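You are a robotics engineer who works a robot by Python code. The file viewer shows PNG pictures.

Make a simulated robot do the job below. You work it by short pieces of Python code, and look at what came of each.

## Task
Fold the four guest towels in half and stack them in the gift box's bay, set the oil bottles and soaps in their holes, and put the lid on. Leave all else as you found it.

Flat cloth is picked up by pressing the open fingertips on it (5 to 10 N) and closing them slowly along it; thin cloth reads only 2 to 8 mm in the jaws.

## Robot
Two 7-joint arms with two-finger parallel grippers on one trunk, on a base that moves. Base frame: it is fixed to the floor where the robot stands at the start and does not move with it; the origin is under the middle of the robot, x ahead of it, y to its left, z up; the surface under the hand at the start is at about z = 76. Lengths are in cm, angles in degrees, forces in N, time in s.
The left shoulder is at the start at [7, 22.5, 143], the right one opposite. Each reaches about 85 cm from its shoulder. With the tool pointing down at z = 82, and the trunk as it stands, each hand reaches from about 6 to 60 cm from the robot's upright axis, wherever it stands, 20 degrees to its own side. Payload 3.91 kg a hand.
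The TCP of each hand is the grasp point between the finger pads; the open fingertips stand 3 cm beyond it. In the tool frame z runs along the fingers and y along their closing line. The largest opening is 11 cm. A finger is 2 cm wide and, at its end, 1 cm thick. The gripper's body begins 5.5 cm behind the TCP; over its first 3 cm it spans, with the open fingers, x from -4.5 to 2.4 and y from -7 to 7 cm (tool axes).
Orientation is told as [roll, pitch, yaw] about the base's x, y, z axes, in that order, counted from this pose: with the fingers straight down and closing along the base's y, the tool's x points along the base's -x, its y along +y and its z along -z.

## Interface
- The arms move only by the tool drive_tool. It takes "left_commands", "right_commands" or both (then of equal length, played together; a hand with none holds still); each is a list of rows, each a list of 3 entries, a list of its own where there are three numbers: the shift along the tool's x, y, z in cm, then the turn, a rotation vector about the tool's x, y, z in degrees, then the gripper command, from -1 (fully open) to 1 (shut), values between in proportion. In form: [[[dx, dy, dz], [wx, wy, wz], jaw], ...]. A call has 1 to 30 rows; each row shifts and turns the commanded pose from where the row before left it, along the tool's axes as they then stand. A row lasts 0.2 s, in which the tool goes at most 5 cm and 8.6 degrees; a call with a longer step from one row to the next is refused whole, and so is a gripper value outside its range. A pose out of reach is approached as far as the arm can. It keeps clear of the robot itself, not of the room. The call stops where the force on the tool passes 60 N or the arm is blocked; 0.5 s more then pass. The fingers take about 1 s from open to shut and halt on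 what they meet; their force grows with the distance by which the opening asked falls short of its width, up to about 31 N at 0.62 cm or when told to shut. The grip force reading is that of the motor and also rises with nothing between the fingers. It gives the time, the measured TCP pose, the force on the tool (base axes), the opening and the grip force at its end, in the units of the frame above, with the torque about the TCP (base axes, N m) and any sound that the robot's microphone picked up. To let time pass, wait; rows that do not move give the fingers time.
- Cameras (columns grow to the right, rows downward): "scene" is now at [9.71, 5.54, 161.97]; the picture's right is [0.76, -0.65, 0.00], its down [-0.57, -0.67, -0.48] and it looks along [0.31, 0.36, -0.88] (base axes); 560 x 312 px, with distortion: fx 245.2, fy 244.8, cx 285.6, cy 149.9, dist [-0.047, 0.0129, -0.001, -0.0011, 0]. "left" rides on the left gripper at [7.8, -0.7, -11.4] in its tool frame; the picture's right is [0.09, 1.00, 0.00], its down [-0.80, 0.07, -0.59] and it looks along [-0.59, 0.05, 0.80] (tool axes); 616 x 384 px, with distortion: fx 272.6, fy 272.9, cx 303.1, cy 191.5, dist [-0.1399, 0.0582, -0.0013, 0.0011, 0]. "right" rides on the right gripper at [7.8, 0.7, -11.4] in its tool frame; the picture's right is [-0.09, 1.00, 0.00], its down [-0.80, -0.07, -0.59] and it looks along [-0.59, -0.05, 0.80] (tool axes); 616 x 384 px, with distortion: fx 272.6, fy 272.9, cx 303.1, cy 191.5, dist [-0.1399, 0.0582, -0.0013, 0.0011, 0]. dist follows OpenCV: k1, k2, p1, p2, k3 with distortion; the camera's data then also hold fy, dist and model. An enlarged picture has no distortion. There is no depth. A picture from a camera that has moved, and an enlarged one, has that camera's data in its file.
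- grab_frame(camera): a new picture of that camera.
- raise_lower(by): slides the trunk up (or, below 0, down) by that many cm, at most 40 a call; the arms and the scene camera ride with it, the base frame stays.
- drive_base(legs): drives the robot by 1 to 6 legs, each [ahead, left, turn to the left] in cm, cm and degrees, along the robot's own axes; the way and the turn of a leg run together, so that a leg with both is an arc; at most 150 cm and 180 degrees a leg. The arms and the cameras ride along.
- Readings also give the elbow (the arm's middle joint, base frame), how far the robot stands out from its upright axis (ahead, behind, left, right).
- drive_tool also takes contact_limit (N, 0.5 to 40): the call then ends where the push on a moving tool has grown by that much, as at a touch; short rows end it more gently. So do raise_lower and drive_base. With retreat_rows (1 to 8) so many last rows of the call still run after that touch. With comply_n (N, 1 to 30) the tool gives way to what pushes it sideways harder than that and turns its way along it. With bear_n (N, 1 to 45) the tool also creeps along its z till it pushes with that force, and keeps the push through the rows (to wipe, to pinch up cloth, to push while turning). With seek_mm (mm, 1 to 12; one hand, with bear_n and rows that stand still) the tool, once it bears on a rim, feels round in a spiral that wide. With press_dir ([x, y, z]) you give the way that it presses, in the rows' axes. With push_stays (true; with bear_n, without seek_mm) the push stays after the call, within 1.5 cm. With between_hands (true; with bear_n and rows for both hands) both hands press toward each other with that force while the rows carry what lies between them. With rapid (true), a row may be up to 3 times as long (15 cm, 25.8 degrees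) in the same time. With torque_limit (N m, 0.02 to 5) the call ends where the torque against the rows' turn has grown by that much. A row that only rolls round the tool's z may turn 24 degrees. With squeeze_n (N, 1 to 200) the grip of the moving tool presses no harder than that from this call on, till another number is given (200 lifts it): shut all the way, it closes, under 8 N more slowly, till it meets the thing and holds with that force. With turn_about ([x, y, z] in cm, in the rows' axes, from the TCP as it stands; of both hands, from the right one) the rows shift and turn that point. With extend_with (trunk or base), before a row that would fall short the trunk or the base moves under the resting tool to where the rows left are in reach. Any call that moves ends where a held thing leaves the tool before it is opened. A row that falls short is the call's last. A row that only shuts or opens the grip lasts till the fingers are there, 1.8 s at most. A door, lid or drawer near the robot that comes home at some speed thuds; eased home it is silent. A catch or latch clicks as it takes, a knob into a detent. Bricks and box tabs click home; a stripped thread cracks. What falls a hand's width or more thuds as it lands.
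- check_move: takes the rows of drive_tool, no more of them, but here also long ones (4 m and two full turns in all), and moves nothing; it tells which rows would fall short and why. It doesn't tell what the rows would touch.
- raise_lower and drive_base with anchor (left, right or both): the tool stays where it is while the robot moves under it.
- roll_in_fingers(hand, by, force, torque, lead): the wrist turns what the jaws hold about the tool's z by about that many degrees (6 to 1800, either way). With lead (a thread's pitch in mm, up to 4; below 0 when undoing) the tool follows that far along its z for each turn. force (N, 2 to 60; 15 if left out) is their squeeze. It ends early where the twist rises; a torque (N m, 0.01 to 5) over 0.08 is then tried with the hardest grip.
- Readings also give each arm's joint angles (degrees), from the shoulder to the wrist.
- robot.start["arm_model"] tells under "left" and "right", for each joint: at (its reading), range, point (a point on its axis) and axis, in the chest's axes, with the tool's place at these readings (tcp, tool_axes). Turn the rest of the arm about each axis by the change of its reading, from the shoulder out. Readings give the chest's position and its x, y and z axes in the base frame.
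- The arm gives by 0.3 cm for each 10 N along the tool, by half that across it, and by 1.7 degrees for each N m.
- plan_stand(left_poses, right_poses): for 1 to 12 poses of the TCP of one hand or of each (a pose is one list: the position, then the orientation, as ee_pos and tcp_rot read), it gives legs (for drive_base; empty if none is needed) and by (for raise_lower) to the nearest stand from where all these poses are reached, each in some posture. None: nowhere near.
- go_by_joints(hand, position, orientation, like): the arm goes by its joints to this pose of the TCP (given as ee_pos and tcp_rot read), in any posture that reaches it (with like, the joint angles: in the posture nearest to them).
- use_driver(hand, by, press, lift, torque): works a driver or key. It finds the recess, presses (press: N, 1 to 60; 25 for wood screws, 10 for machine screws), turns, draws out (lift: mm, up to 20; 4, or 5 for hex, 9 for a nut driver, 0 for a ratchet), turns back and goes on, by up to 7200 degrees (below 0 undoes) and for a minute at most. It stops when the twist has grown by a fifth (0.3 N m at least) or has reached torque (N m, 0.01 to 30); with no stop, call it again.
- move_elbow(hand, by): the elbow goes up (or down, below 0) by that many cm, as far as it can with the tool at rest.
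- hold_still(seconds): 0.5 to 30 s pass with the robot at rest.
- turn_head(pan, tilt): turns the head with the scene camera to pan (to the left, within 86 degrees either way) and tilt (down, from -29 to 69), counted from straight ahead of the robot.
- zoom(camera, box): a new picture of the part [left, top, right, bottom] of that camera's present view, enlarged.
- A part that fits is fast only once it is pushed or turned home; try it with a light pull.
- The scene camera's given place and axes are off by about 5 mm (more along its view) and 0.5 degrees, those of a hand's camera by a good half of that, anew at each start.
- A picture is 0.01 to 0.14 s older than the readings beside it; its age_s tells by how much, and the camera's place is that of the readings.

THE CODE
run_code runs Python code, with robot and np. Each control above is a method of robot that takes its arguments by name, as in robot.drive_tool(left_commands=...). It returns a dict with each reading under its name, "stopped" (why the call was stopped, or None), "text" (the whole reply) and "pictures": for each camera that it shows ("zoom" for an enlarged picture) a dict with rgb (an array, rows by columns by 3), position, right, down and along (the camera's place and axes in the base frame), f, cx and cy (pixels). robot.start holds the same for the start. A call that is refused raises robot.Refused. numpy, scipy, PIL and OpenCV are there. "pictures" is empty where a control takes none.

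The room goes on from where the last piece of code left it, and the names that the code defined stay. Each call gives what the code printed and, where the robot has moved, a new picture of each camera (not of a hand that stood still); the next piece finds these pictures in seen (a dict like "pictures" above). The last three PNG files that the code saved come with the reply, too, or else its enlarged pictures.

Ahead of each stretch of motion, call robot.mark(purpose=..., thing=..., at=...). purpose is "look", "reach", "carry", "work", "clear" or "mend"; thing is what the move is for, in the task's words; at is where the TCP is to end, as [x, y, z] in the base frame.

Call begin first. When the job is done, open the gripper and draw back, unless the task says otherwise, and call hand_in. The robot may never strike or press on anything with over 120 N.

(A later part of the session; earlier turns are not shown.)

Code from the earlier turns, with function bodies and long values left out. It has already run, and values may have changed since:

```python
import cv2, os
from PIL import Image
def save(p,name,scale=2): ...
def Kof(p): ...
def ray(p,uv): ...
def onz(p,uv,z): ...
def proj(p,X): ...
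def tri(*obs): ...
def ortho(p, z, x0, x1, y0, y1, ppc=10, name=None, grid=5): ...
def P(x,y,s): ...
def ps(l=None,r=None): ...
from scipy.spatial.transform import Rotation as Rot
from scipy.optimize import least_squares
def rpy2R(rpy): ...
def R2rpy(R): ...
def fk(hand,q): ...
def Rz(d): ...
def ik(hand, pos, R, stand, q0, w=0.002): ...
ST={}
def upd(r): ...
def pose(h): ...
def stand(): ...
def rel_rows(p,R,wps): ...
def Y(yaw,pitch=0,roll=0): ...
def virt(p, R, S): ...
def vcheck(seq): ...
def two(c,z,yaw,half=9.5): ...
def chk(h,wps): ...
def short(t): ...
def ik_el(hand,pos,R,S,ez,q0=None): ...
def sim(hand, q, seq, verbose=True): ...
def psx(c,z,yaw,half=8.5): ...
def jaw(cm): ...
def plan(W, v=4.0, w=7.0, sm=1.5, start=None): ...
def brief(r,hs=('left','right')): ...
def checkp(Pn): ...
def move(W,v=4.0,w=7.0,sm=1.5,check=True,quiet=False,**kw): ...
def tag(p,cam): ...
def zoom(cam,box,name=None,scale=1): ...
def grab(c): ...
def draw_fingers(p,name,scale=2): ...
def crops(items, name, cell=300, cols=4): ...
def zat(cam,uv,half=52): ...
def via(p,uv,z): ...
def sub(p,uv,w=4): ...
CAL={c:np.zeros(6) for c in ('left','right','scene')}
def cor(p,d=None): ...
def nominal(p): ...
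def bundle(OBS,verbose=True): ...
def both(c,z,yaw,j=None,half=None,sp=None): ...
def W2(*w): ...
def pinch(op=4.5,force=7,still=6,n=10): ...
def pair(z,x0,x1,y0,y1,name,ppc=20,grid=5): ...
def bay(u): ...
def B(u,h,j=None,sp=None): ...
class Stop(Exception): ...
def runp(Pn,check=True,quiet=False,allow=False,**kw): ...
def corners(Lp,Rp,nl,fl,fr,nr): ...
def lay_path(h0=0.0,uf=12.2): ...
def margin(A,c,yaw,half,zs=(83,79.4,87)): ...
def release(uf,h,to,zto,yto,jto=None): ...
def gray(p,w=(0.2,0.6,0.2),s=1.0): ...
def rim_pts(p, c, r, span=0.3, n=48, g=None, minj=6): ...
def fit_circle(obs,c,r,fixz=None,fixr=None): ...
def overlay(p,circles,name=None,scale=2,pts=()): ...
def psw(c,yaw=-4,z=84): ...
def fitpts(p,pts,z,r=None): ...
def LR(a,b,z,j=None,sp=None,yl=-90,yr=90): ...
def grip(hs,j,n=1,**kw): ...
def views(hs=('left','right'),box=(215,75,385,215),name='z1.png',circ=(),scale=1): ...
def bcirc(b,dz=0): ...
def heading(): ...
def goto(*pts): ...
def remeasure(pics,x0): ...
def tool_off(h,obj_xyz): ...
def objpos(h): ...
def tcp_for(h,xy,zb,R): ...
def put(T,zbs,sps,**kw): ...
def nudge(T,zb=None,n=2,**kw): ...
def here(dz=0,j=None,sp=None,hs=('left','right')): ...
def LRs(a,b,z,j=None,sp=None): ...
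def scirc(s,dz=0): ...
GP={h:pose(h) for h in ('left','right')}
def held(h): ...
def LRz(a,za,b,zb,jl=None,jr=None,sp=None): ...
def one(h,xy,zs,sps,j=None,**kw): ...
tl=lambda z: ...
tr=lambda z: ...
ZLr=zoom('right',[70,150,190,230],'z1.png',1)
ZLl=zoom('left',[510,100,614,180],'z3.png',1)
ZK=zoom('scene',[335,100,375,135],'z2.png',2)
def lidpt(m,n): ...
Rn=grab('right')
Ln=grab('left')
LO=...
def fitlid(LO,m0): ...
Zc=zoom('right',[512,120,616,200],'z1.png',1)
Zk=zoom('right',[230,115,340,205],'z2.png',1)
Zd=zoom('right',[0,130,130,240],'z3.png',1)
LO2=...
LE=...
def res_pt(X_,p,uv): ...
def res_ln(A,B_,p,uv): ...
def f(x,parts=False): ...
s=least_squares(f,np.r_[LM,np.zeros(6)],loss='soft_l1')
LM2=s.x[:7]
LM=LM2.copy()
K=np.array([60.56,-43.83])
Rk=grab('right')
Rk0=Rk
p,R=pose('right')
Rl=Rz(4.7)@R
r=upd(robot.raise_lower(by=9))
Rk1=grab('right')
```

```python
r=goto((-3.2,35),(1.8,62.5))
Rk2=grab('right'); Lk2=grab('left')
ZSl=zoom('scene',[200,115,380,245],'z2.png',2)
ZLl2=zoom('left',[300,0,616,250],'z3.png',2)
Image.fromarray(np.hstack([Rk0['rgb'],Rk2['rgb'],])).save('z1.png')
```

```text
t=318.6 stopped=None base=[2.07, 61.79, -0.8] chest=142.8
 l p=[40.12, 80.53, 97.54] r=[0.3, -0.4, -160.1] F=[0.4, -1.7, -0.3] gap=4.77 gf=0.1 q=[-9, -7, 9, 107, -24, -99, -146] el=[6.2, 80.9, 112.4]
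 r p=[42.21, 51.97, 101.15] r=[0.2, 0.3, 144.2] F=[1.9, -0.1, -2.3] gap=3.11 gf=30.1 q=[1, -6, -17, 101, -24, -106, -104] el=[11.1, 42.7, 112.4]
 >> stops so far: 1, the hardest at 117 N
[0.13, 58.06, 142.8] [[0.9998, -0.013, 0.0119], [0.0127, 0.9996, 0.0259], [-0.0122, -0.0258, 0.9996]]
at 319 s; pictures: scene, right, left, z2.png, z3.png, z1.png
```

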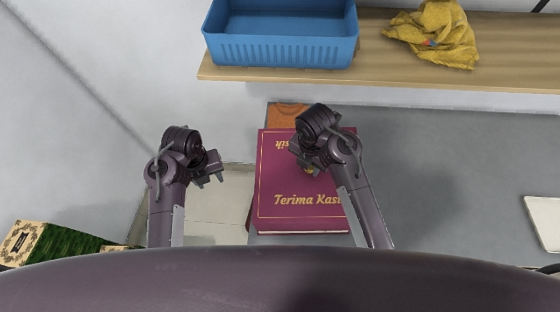

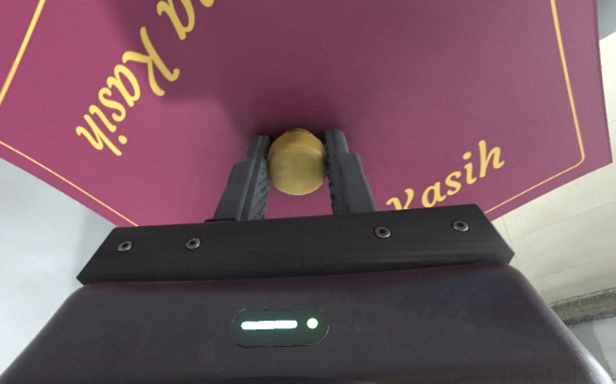

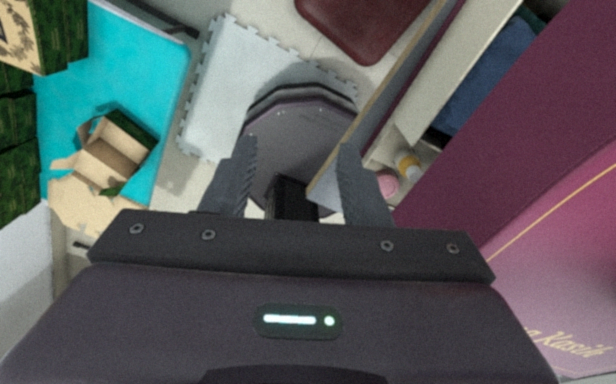

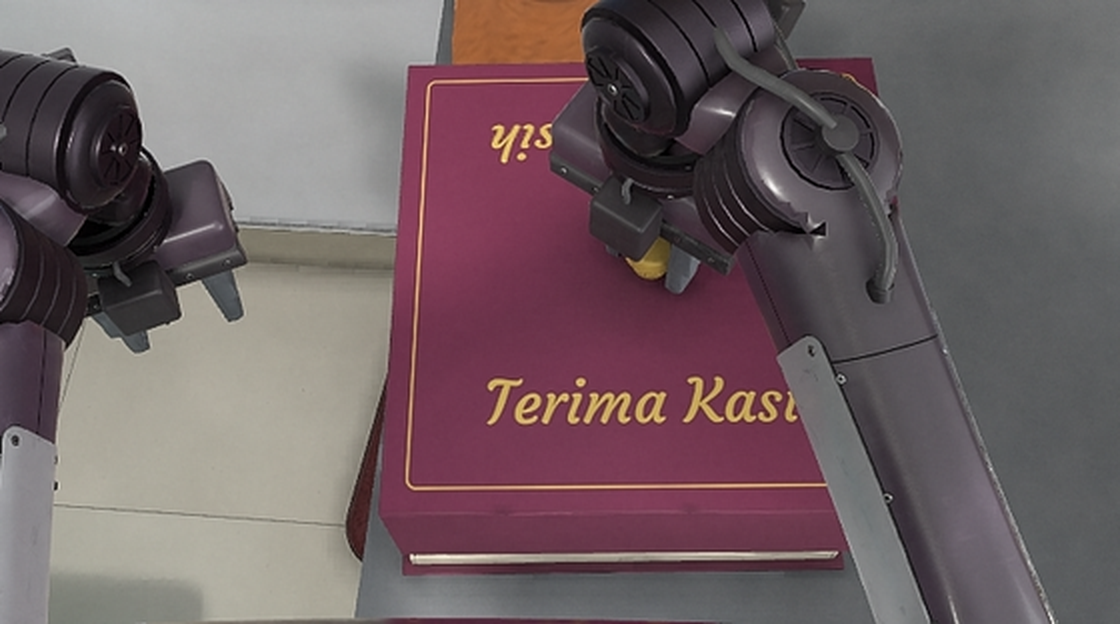

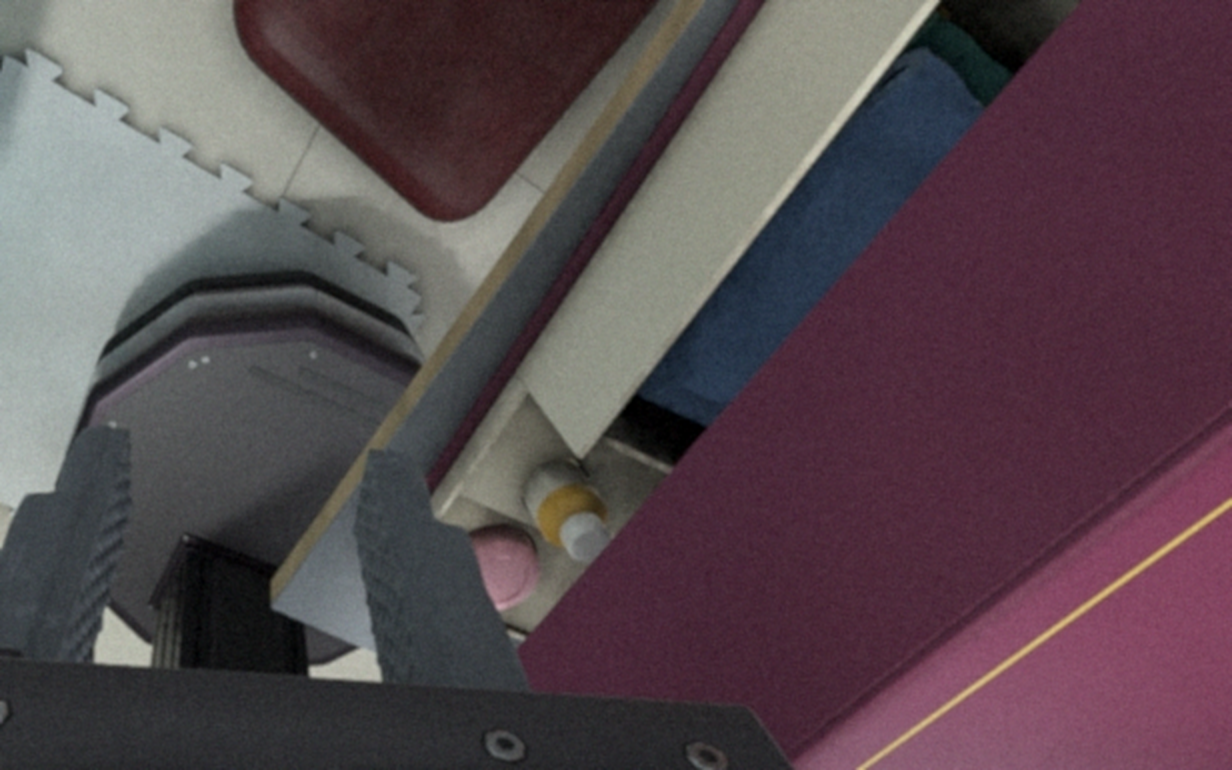

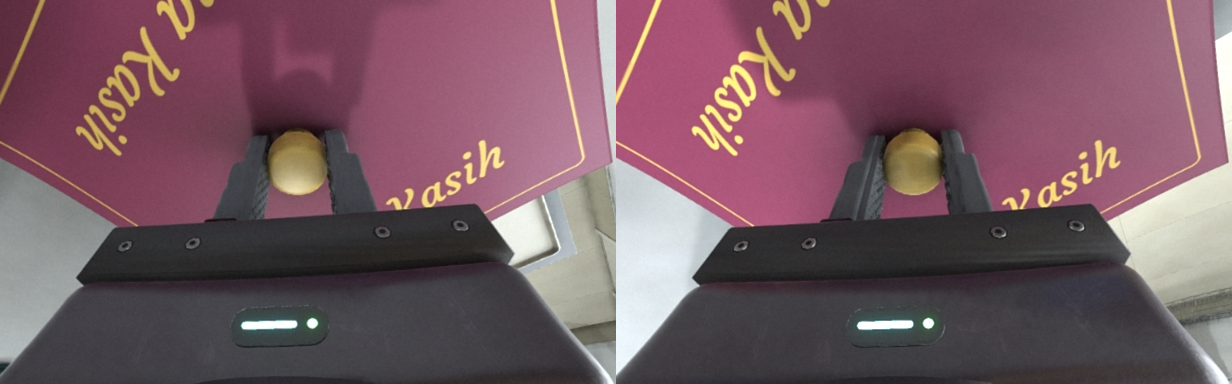

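```python
HX,HY,HT=14.68,15.33,9.78
p0,R0g=GP['right']
LID_t=R0g.T@(np.array([60.60,-43.83,76.02])-p0); LID_R=R0g.T@Rz(-4.24)   # lid frame: middle of its lower rim
def lidpose():
    p,R=pose('right'); return p+R@LID_t, R@LID_R
def lid_corner(c,Rl,n): return c+Rl@np.array([HX*(1 if n[1]=='F' else -1),HY*(1 if n[2]=='L' else -1),HT if n[0]=='t' else 0])
BOX=np.array([43.55,53.32,0.45])
def box_corner(Bx,n):
    k,sx,sy=n[0],(1 if n[1]=='F' else -1),(1 if n[2]=='L' else -1)
    v={'p':[14.77*sx,15.39*sy,76.3],'l':[14.2*sx,14.68*sy,77.8],'b':[14.2 if sx>0 else -2.6,14.68*sy,84.25]}[k]
    return np.r_[Bx[:2],0]+Rz(Bx[2])@np.array(v)
LEDG=[('tFL','tFR'),('tFR','tNR'),('tNR','tNL'),('tNL','tFL'),('bNL','bNR'),('bNL','bFL'),('tNL','bNL'),('tFL','bFL'),('tNR','bNR')]
BEDG=[('pNL','pNR'),('pNL','pFL'),('pNR','pFR'),('lNL','lNR'),('bNL','bFL')]
def edges_im(p,name=None,scale=2,lid=None,Bx=None):
    im=cv2.resize(p['rgb'],None,fx=scale,fy=scale,interpolation=cv2.INTER_CUBIC); q=cor(p); c,Rl=lid or lidpose(); Bx=BOX if Bx is None else Bx
    for E,fn,col in ((LEDG,lambda n:lid_corner(c,Rl,n),(0,255,0)),(BEDG,lambda n:box_corner(Bx,n),(0,200,255))):
        for a,b in E:
            Xs=np.linspace(fn(a),fn(b),31); ok=(Xs-q['position'])@q['along']>2
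            if not ok.any(): continue
            for uv in proj(q,Xs[ok]):
                if np.abs(uv).max()<3000: cv2.circle(im,(int(round((uv[0]+.5)*scale-.5)),int(round((uv[1]+.5)*scale-.5))),1,col,-1)
    if name: Image.fromarray(im).save(name)
    return im
c,Rl=lidpose(); print(c,Rot.from_matrix(Rl).as_euler('xyz',degrees=True))
ZSf=zoom('scene',[245,195,365,245])
edges_im(ZSl,'z1.png'); edges_im(ZLl2,'z2.png'); edges_im(Rk2,'z3.png');
```

```text
[42.22 51.95 87.86] [-0.12 -0.16  0.06]
at 319 s; pictures: z1.png, z2.png, z3.png
```

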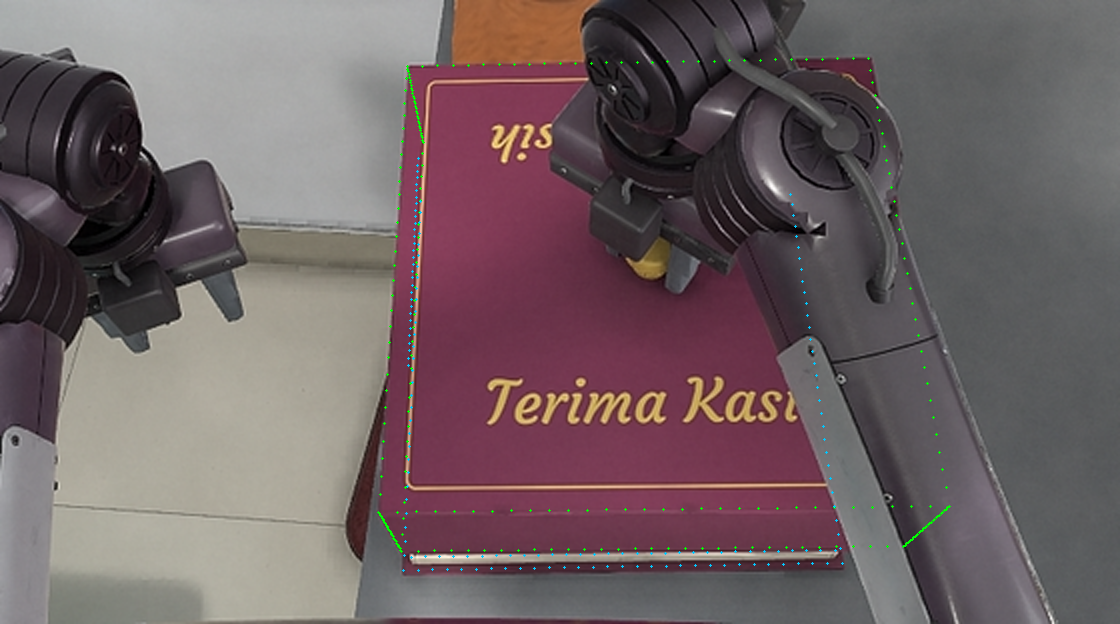

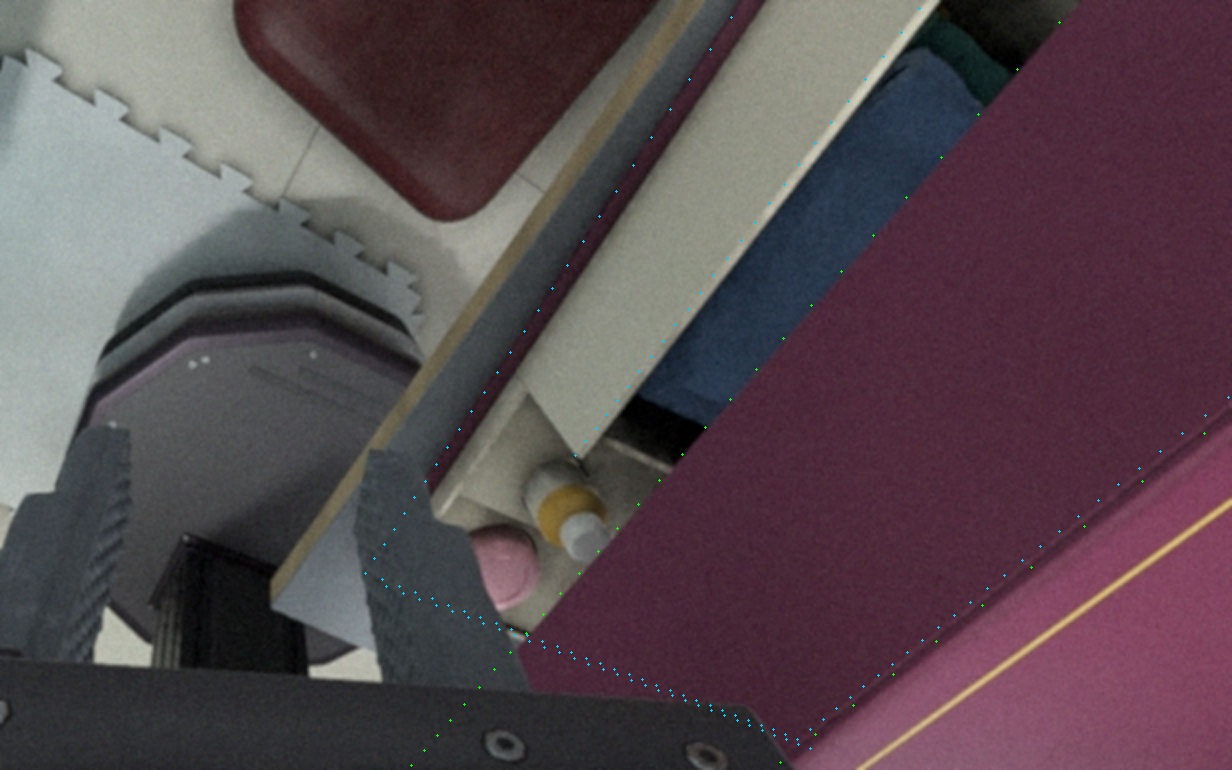

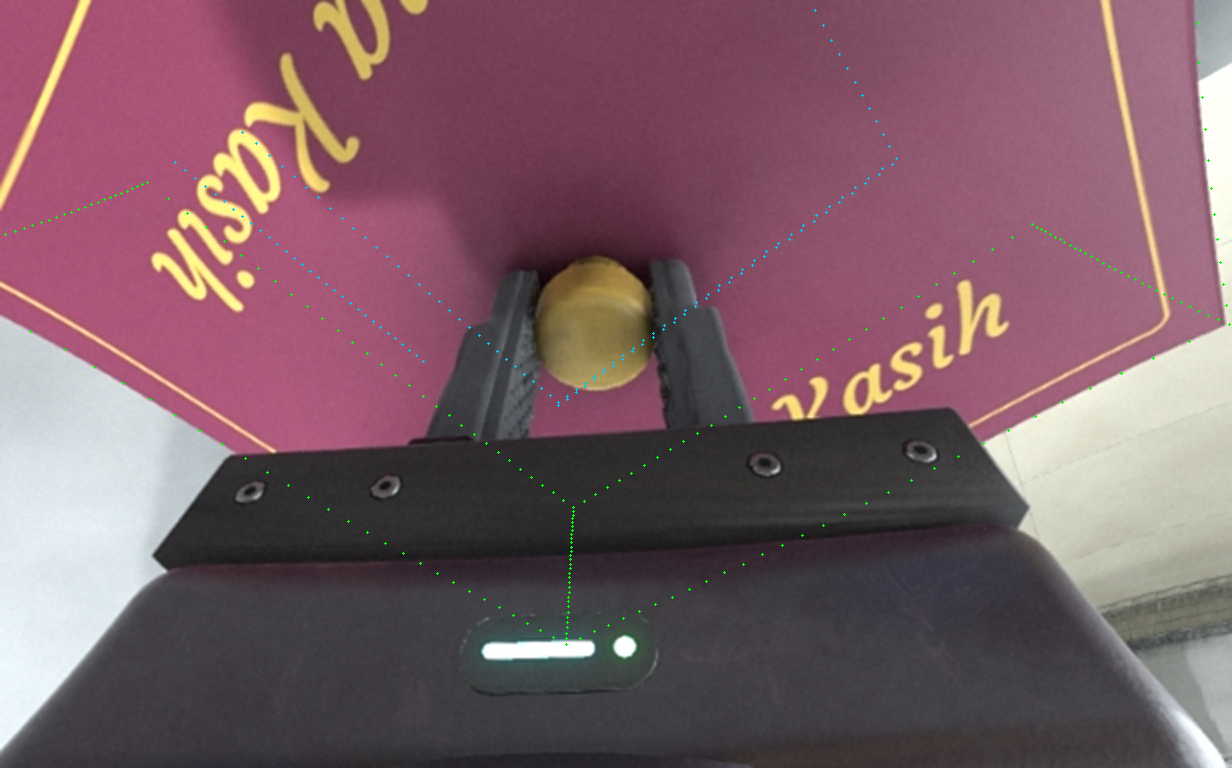

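```python
def lid_tcp(x,y,z,yaw):
    Rt=Rz(yaw)@LID_R.T; return np.array([x,y,z])-Rt@LID_t, Rt
def lid_err():
    c,Rl=lidpose(); e=Rot.from_matrix(Rl).as_euler('xyz',degrees=True); print('lid',c,'err',c[:2]-BOX[:2],'rpy',e,'chest',ST['chest axes'][2]); return c,e
robot.mark(purpose="carry", thing="lid onto the gift box", at=list(lid_tcp(*BOX[:2],76.3,BOX[2])[0]))
r=move({'right':[lid_tcp(*BOX[:2],86.3,BOX[2])+(None,0.8),lid_tcp(*BOX[:2],85.0,BOX[2])+(None,0.5)]},sm=1.5)
lid_err()
ZSl=zoom('scene',[240,120,380,245]); ZLl2=zoom('left',[380,0,560,200])
edges_im(ZSl,'z1.png'); edges_im(ZLl2,'z2.png');
```

```text
t=321.2 stopped=None base=[2.35, 61.87, -1.0] chest=142.8
 r p=[43.91, 53.2, 97.93] r=[0.7, 0.5, 144.2] F=[1.2, -2.7, -2.4] gap=3.11 gf=30.7 q=[5, -4, -20, 92, -24, -101, -101] el=[12.9, 41.9, 112.6]
 >> right joints allow a turn about the tool's z of: [90.0, -50.0]
 >> stops so far: 1, the hardest at 117 N
lid [43.89 53.06 84.64] err [ 0.34 -0.26] rpy [-0.64 -0.03  0.06] chest [-0.0106, -0.0268, 0.9996]
at 321 s; pictures: scene, right, left, z1.png, z2.png
```

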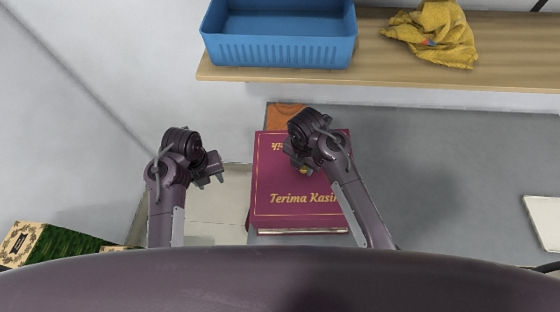

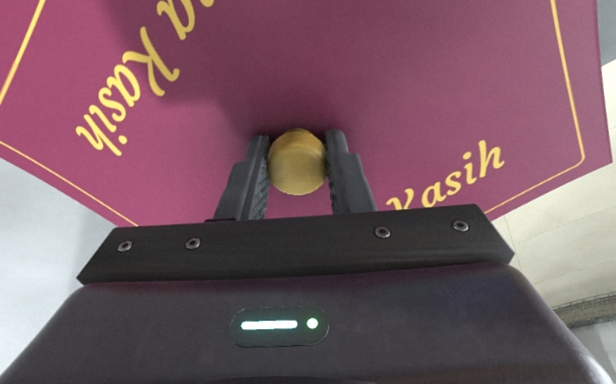

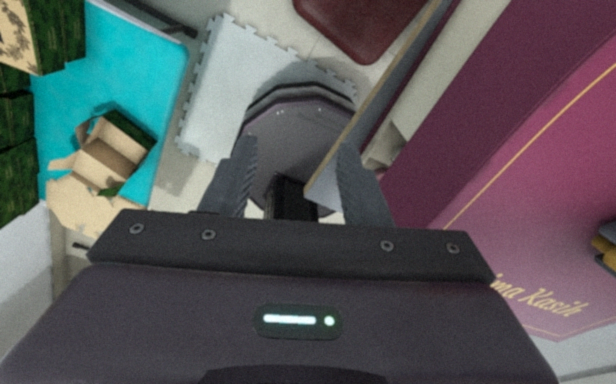

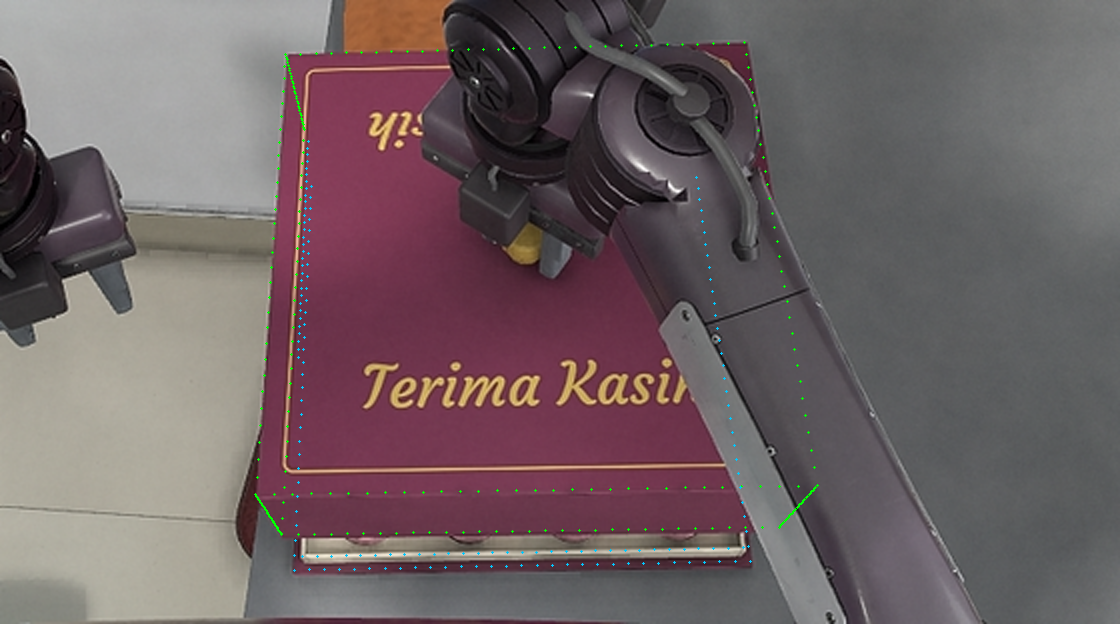

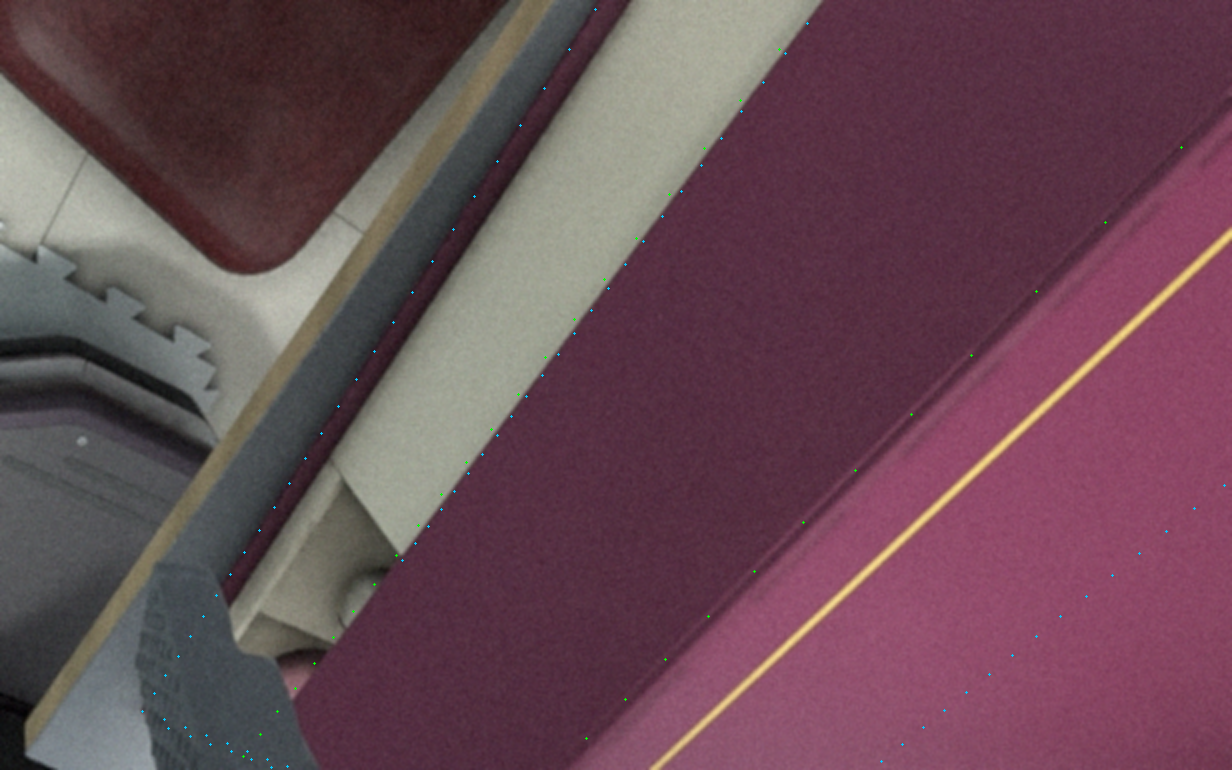

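```python
r=upd(robot.hold_still(seconds=1.0)); print(ST['robot x, y, heading'],ST['chest position']); c,e=lid_err()
def lid_to(z,n=3,dx=0,dy=0,**kw):
    p,R=pose('right'); p1,R1=lid_tcp(BOX[0]+dx,BOX[1]+dy,z,BOX[2]); w=Rot.from_matrix(R.T@R1).as_rotvec()
    r=runp({'right':[(p+(p1-p)*(k+1)/n,R@Rot.from_rotvec(w*(k+1)/n).as_matrix(),1.0) for k in range(n)]},check=False,**kw); lid_err(); return r
r=lid_to(84.75,n=2)
print(ST['robot x, y, heading'],ST['chest position'])
ZSl=zoom('scene',[245,195,365,245]); ZLl2=zoom('left',[380,0,560,200])
edges_im(ZSl,'z1.png'); edges_im(ZLl2,'z2.png');
```

```text
[2.35, 61.87, -1.0] [0.33, 57.84, 142.78]
lid [43.88 53.06 84.67] err [ 0.33 -0.26] rpy [-0.56 -0.09  0.06] chest [-0.0108, -0.0268, 0.9996]
t=323.0 stopped=None base=[2.35, 61.87, -1.0] chest=142.8
 r p=[43.68, 53.32, 98.03] r=[0.4, 0.1, 144.5] F=[2.2, -1.9, -3.0] gap=3.11 gf=30.9 q=[4, -5, -20, 93, -24, -101, -102] el=[12.7, 42.1, 112.6]
 >> right joints allow a turn about the tool's z of: [90.0, -50.0]
 >> stops so far: 1, the hardest at 117 N
lid [43.62 53.29 84.74] err [ 0.07 -0.03] rpy [-0.16  0.12  0.36] chest [-0.0109, -0.0269, 0.9996]
[2.35, 61.87, -1.0] [0.31, 57.83, 142.78]
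at 323 s; pictures: scene, z1.png, z2.png
```

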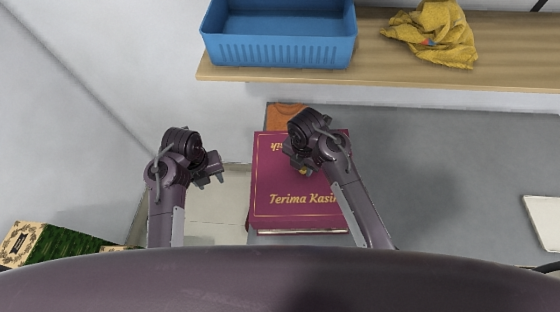

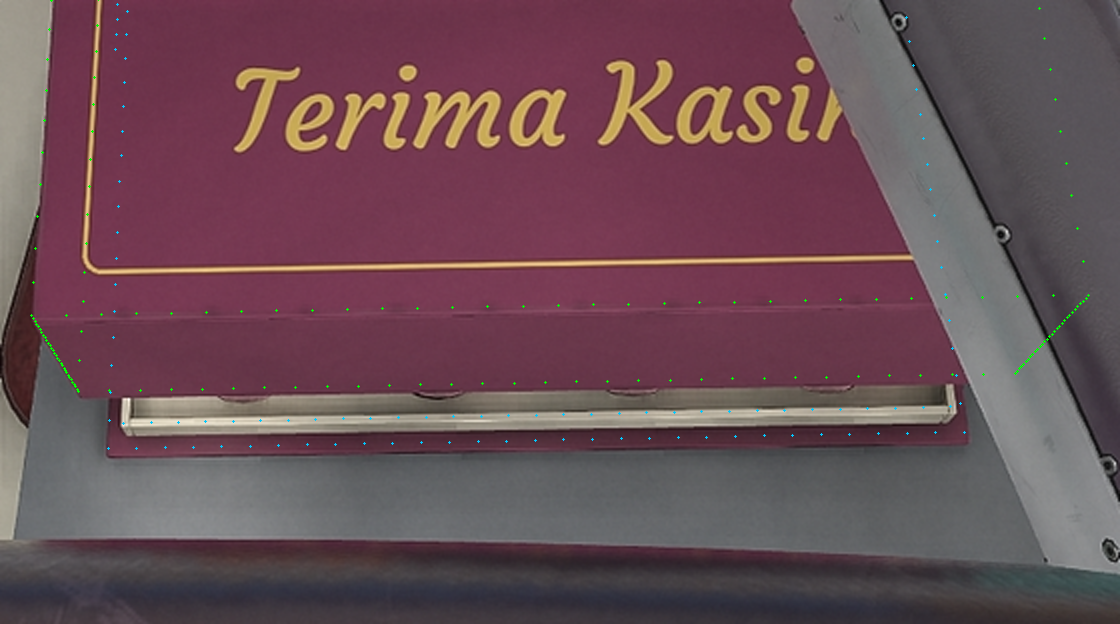

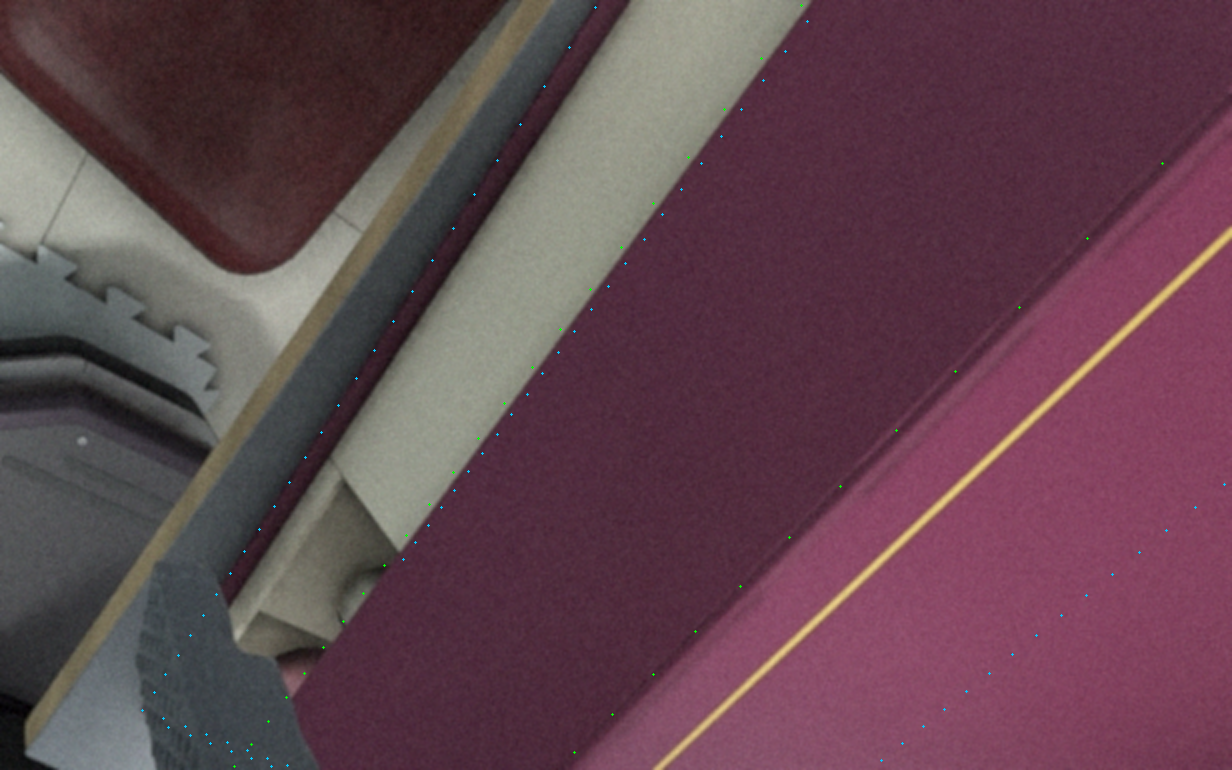

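```python
r=lid_to(78.8,n=14,dx=0.05,contact_limit=6,allow=True)
print(ST['robot x, y, heading'],ST['chest position'],ST['right_wrist_torque'])
ZSl=zoom('scene',[245,195,365,245]); ZLl2=zoom('left',[350,0,530,200])
edges_im(ZSl,'z1.png'); edges_im(ZLl2,'z2.png');
Image.fromarray(np.hstack([Rk0['rgb'],grab('right')['rgb']])).save('z3.png')
```

```text
t=326.2 stopped=None base=[2.35, 61.87, -1.0] chest=142.8
 r p=[43.68, 53.35, 92.23] r=[0.1, 0.2, 144.9] F=[1.8, -1.7, -3.6] gap=3.11 gf=30.7 q=[5, -1, -23, 84, -23, -91, -100] el=[13.2, 40.4, 112.5]
 >> right joints allow a turn about the tool's z of: [190.0, -120.0]
 >> stops so far: 1, the hardest at 117 N
lid [43.68 53.36 78.94] err [0.13 0.04] rpy [ 0.02 -0.14  0.76] chest [-0.0108, -0.027, 0.9996]
[2.35, 61.87, -1.0] [0.33, 57.81, 142.78] [0.35, 0.27, -0.11]
at 326 s; pictures: scene, right, z1.png, z2.png, z3.png
```

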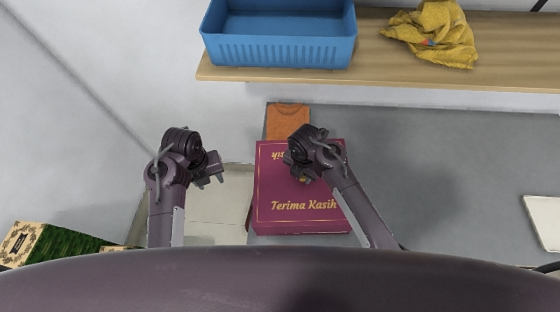

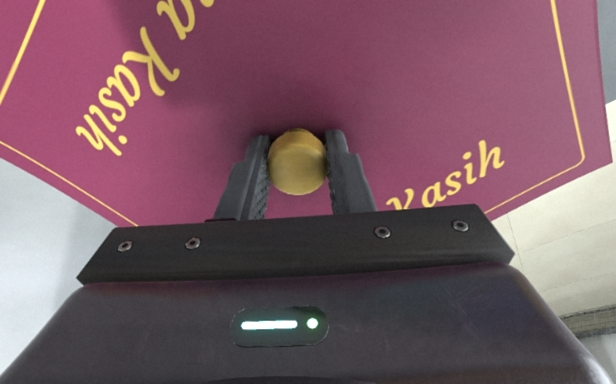

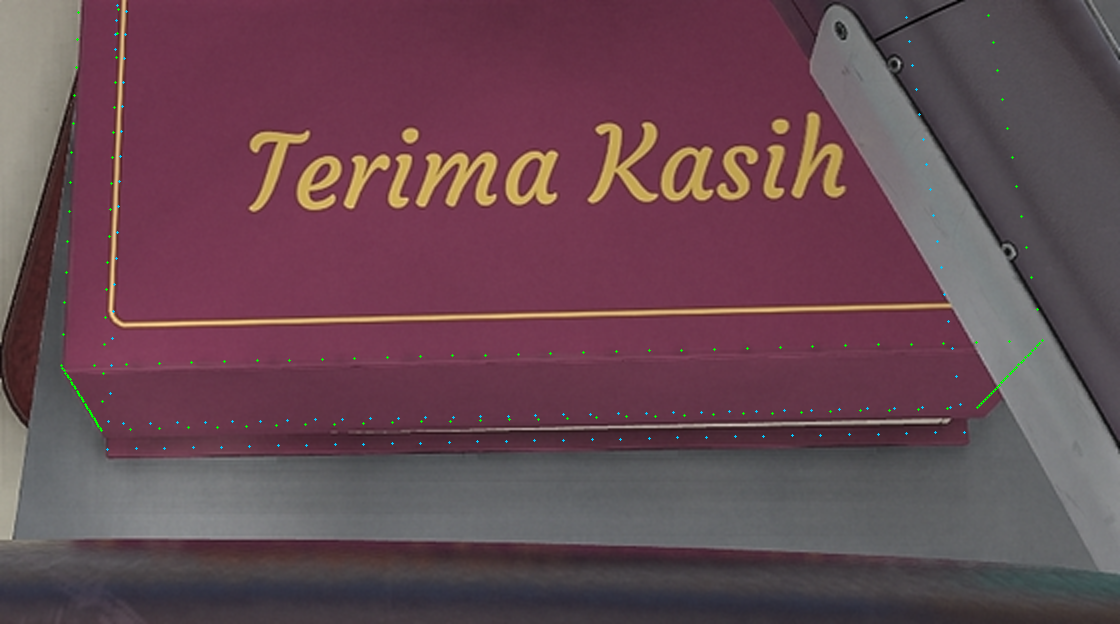

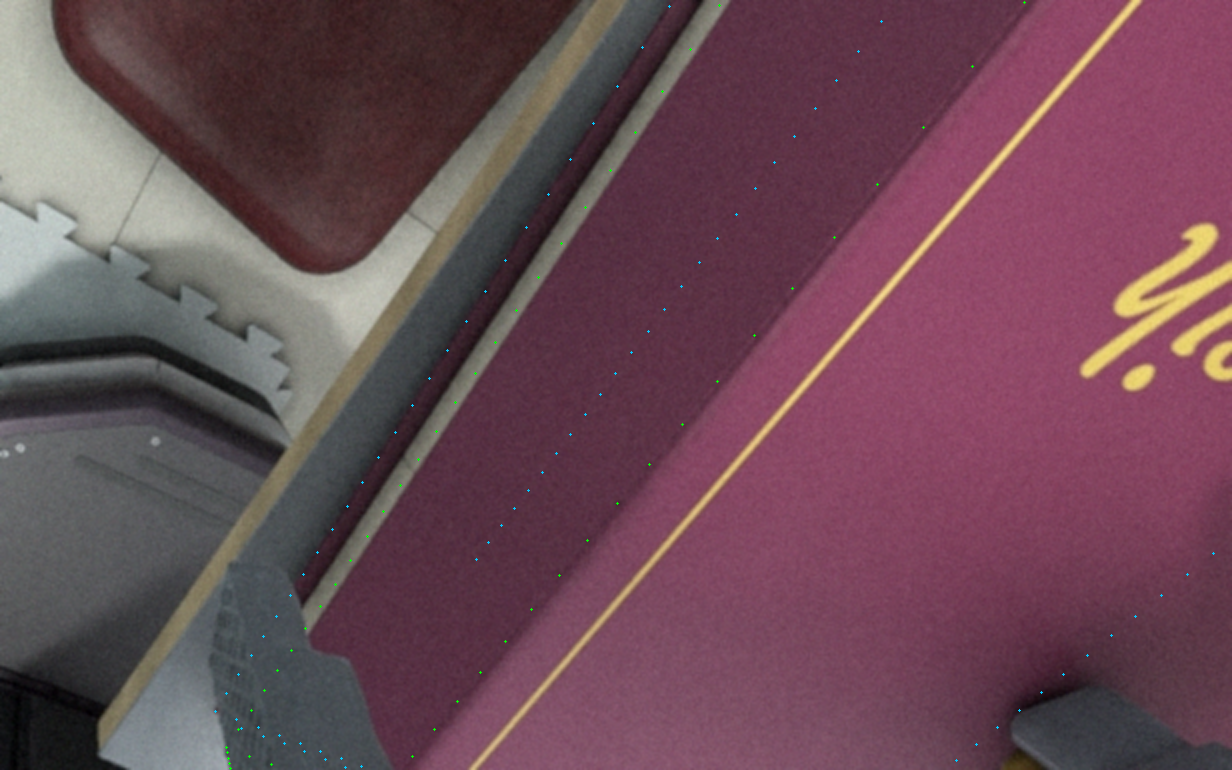

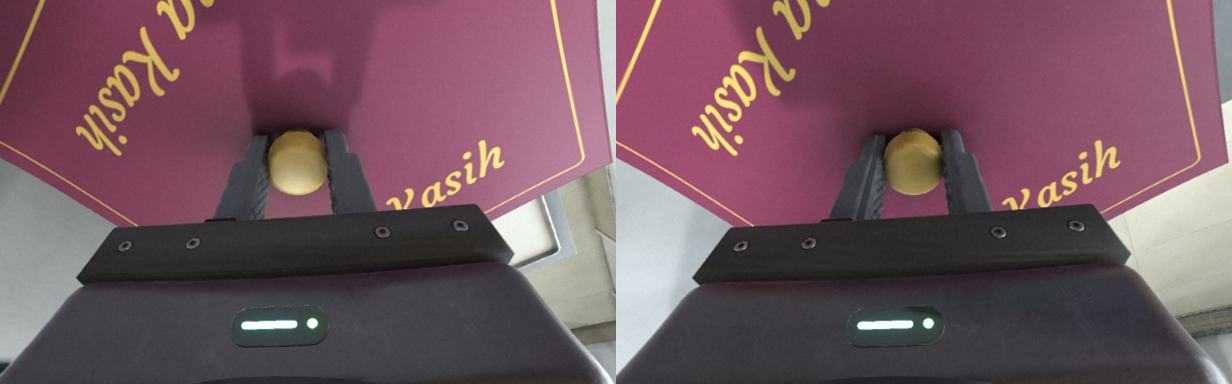

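```python
pa,Ra=lid_tcp(BOX[0]-0.06,BOX[1],78.5,BOX[2]-0.1)
Pn={'right':[(pa-[0,0,dz],Ra,1.0) for dz in (0,0.3,0.7,1.1,1.4,1.7,1.95,2.15,2.3,2.45,2.6)]}
r=runp(Pn,check=False,contact_limit=6,allow=True); lid_err()
print(ST['robot x, y, heading'],ST['chest position'],ST['right_wrist_torque'])
ZSl=zoom('scene',[245,195,365,245]); ZLl2=zoom('left',[350,0,530,200])
save(ZSl,'z1.png'); edges_im(ZLl2,'z2.png');
Image.fromarray(np.hstack([Rk0['rgb'],grab('right')['rgb']])).save('z3.png')
```

```text
t=328.8 stopped=stopped in row 10 (right hand): the force on the tool changed by as much as was asked; the commanded pose now lies on the row's line, as far along as the tool got base=[1.8, 61.56, -1.1] chest=142.8
 r p=[43.57, 52.92, 89.71] r=[0.2, 0.2, 144.2] F=[3.4, 1.9, -1.8] gap=3.11 gf=31.4 q=[6, 0, -24, 81, -22, -87, -99] el=[13.3, 39.6, 112.5]
 >> right joints allow a turn about the tool's z of: [160.0, -200.0]
 >> stops so far: 1, the hardest at 117 N
 >> stopped in row 10 (right hand): the force on the tool changed by as much as was asked; the commanded pose now lies on the row's line, as far along as the tool got
lid [43.56 52.91 76.42] err [ 0.01 -0.41] rpy [-0.06 -0.08  0.06] chest [-0.0092, -0.0269, 0.9996]
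[1.8, 61.56, -1.1] [0.53, 57.75, 142.76] [0.24, 0.21, 0.06]
at 329 s; pictures: scene, right, left, z1.png, z2.png, z3.png
```

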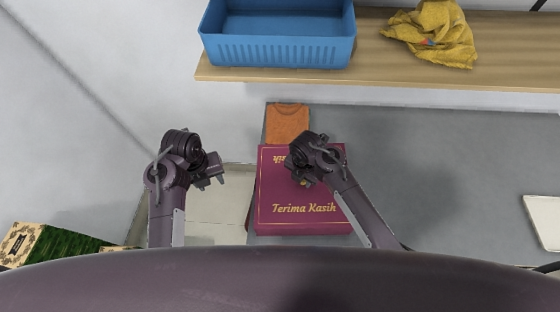

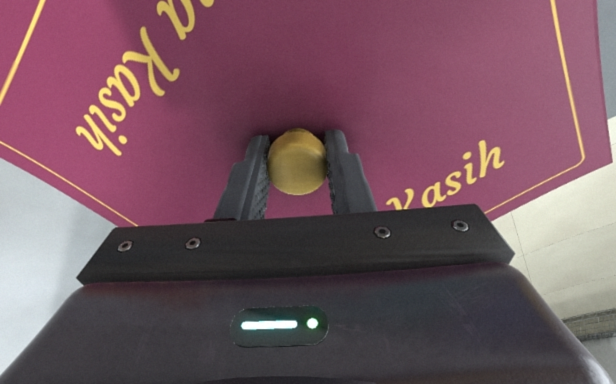

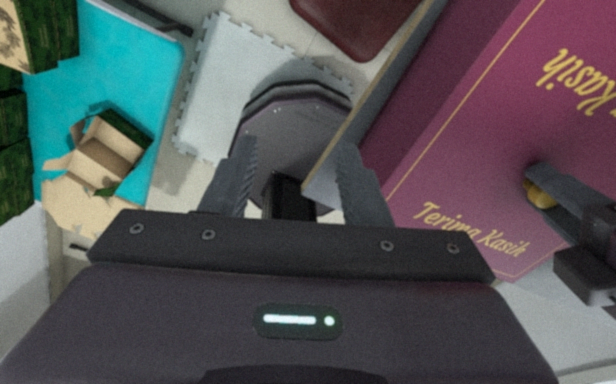

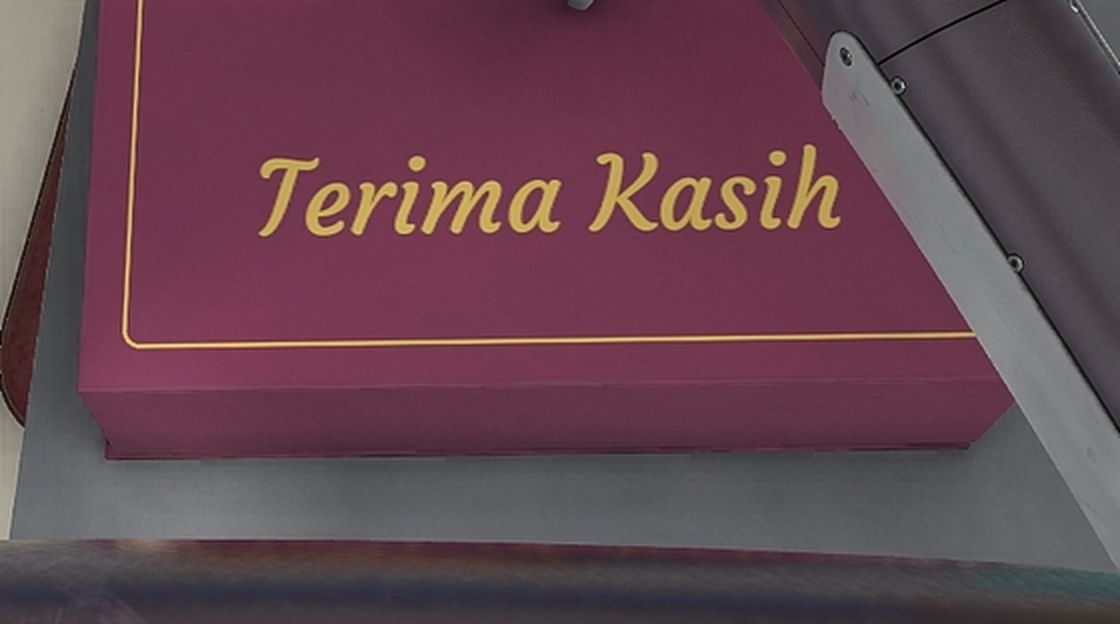

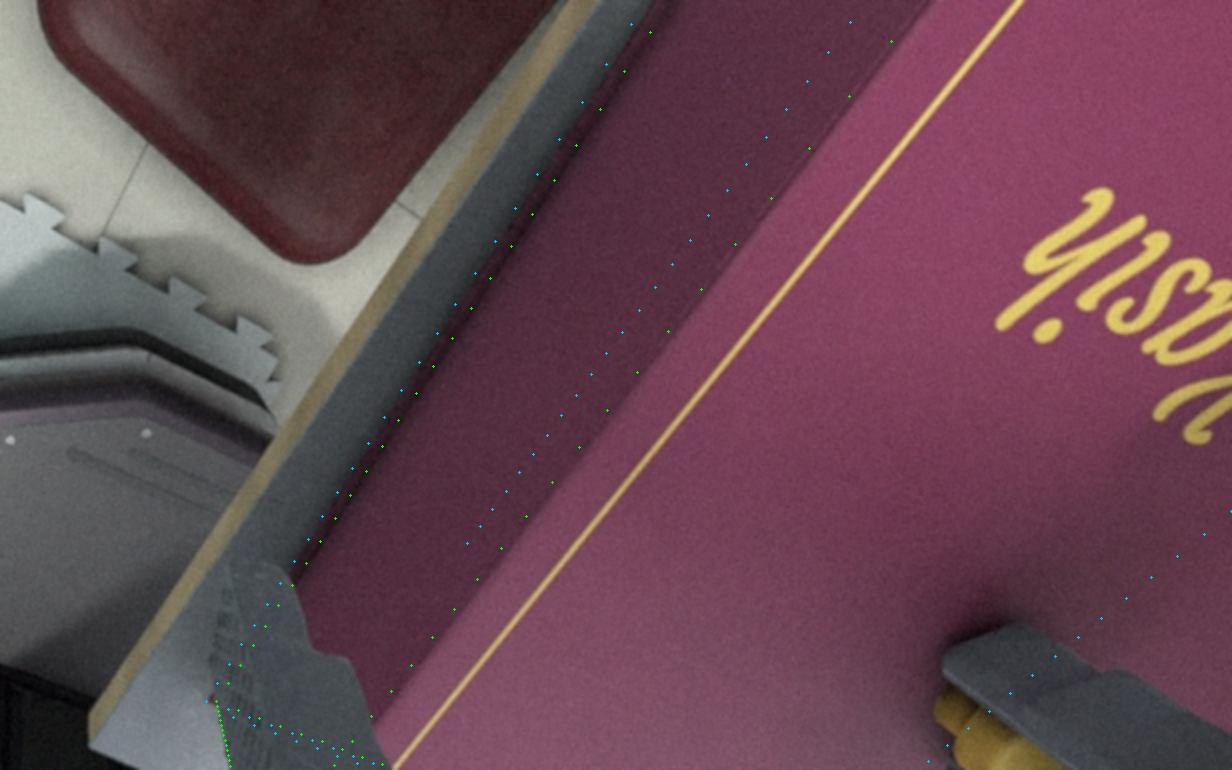

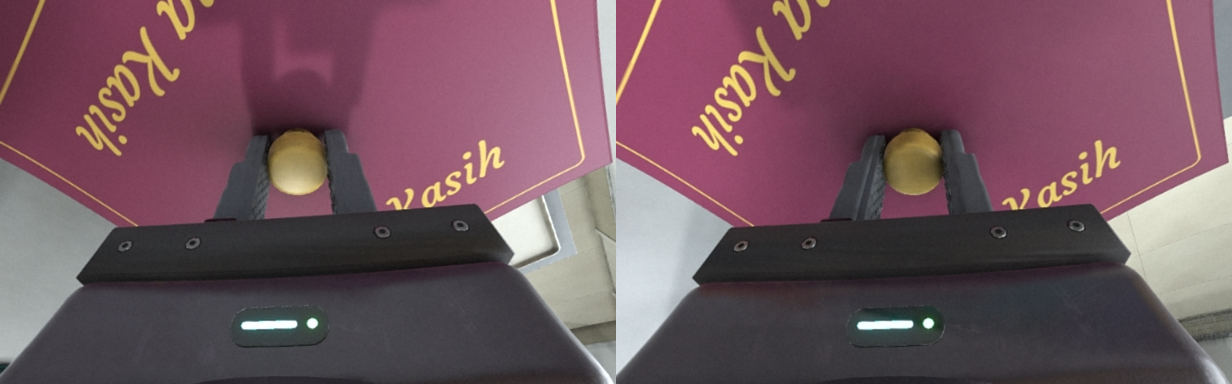

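```python
robot.mark(purpose="work", thing="lid (press home)", at=list(pose('right')[0]-[0,0,0.1]))
r=upd(robot.drive_tool(right_commands=[[[0,0,0],[0,0,0],1.0]]*6,bear_n=10)); brief(r,('right',)); lid_err()
ZSl=zoom('scene',[245,205,305,245],'z1.png',2); ZSr=zoom('scene',[310,205,370,245],'z3.png',2); ZLl2=zoom('left',[340,20,460,170],'z2.png',2)
```

```text
t=330.1 stopped=None base=[1.82, 61.55, -1.2] chest=142.8
 r p=[43.54, 52.92, 89.71] r=[0.2, 0.3, 144.2] F=[-0.5, 0.9, 7.5] gap=3.11 gf=30.8 q=[6, 0, -25, 80, -22, -87, -99] el=[13.4, 39.6, 112.5]
 >> right joints allow a turn about the tool's z of: [150.0, -200.0]
 >> stops so far: 1, the hardest at 117 N
lid [43.55 52.9  76.42] err [-0.   -0.42] rpy [-0.12 -0.16  0.06] chest [-0.0112, -0.0272, 0.9996]
at 330 s; pictures: scene, z1.png, z3.png, z2.png
```

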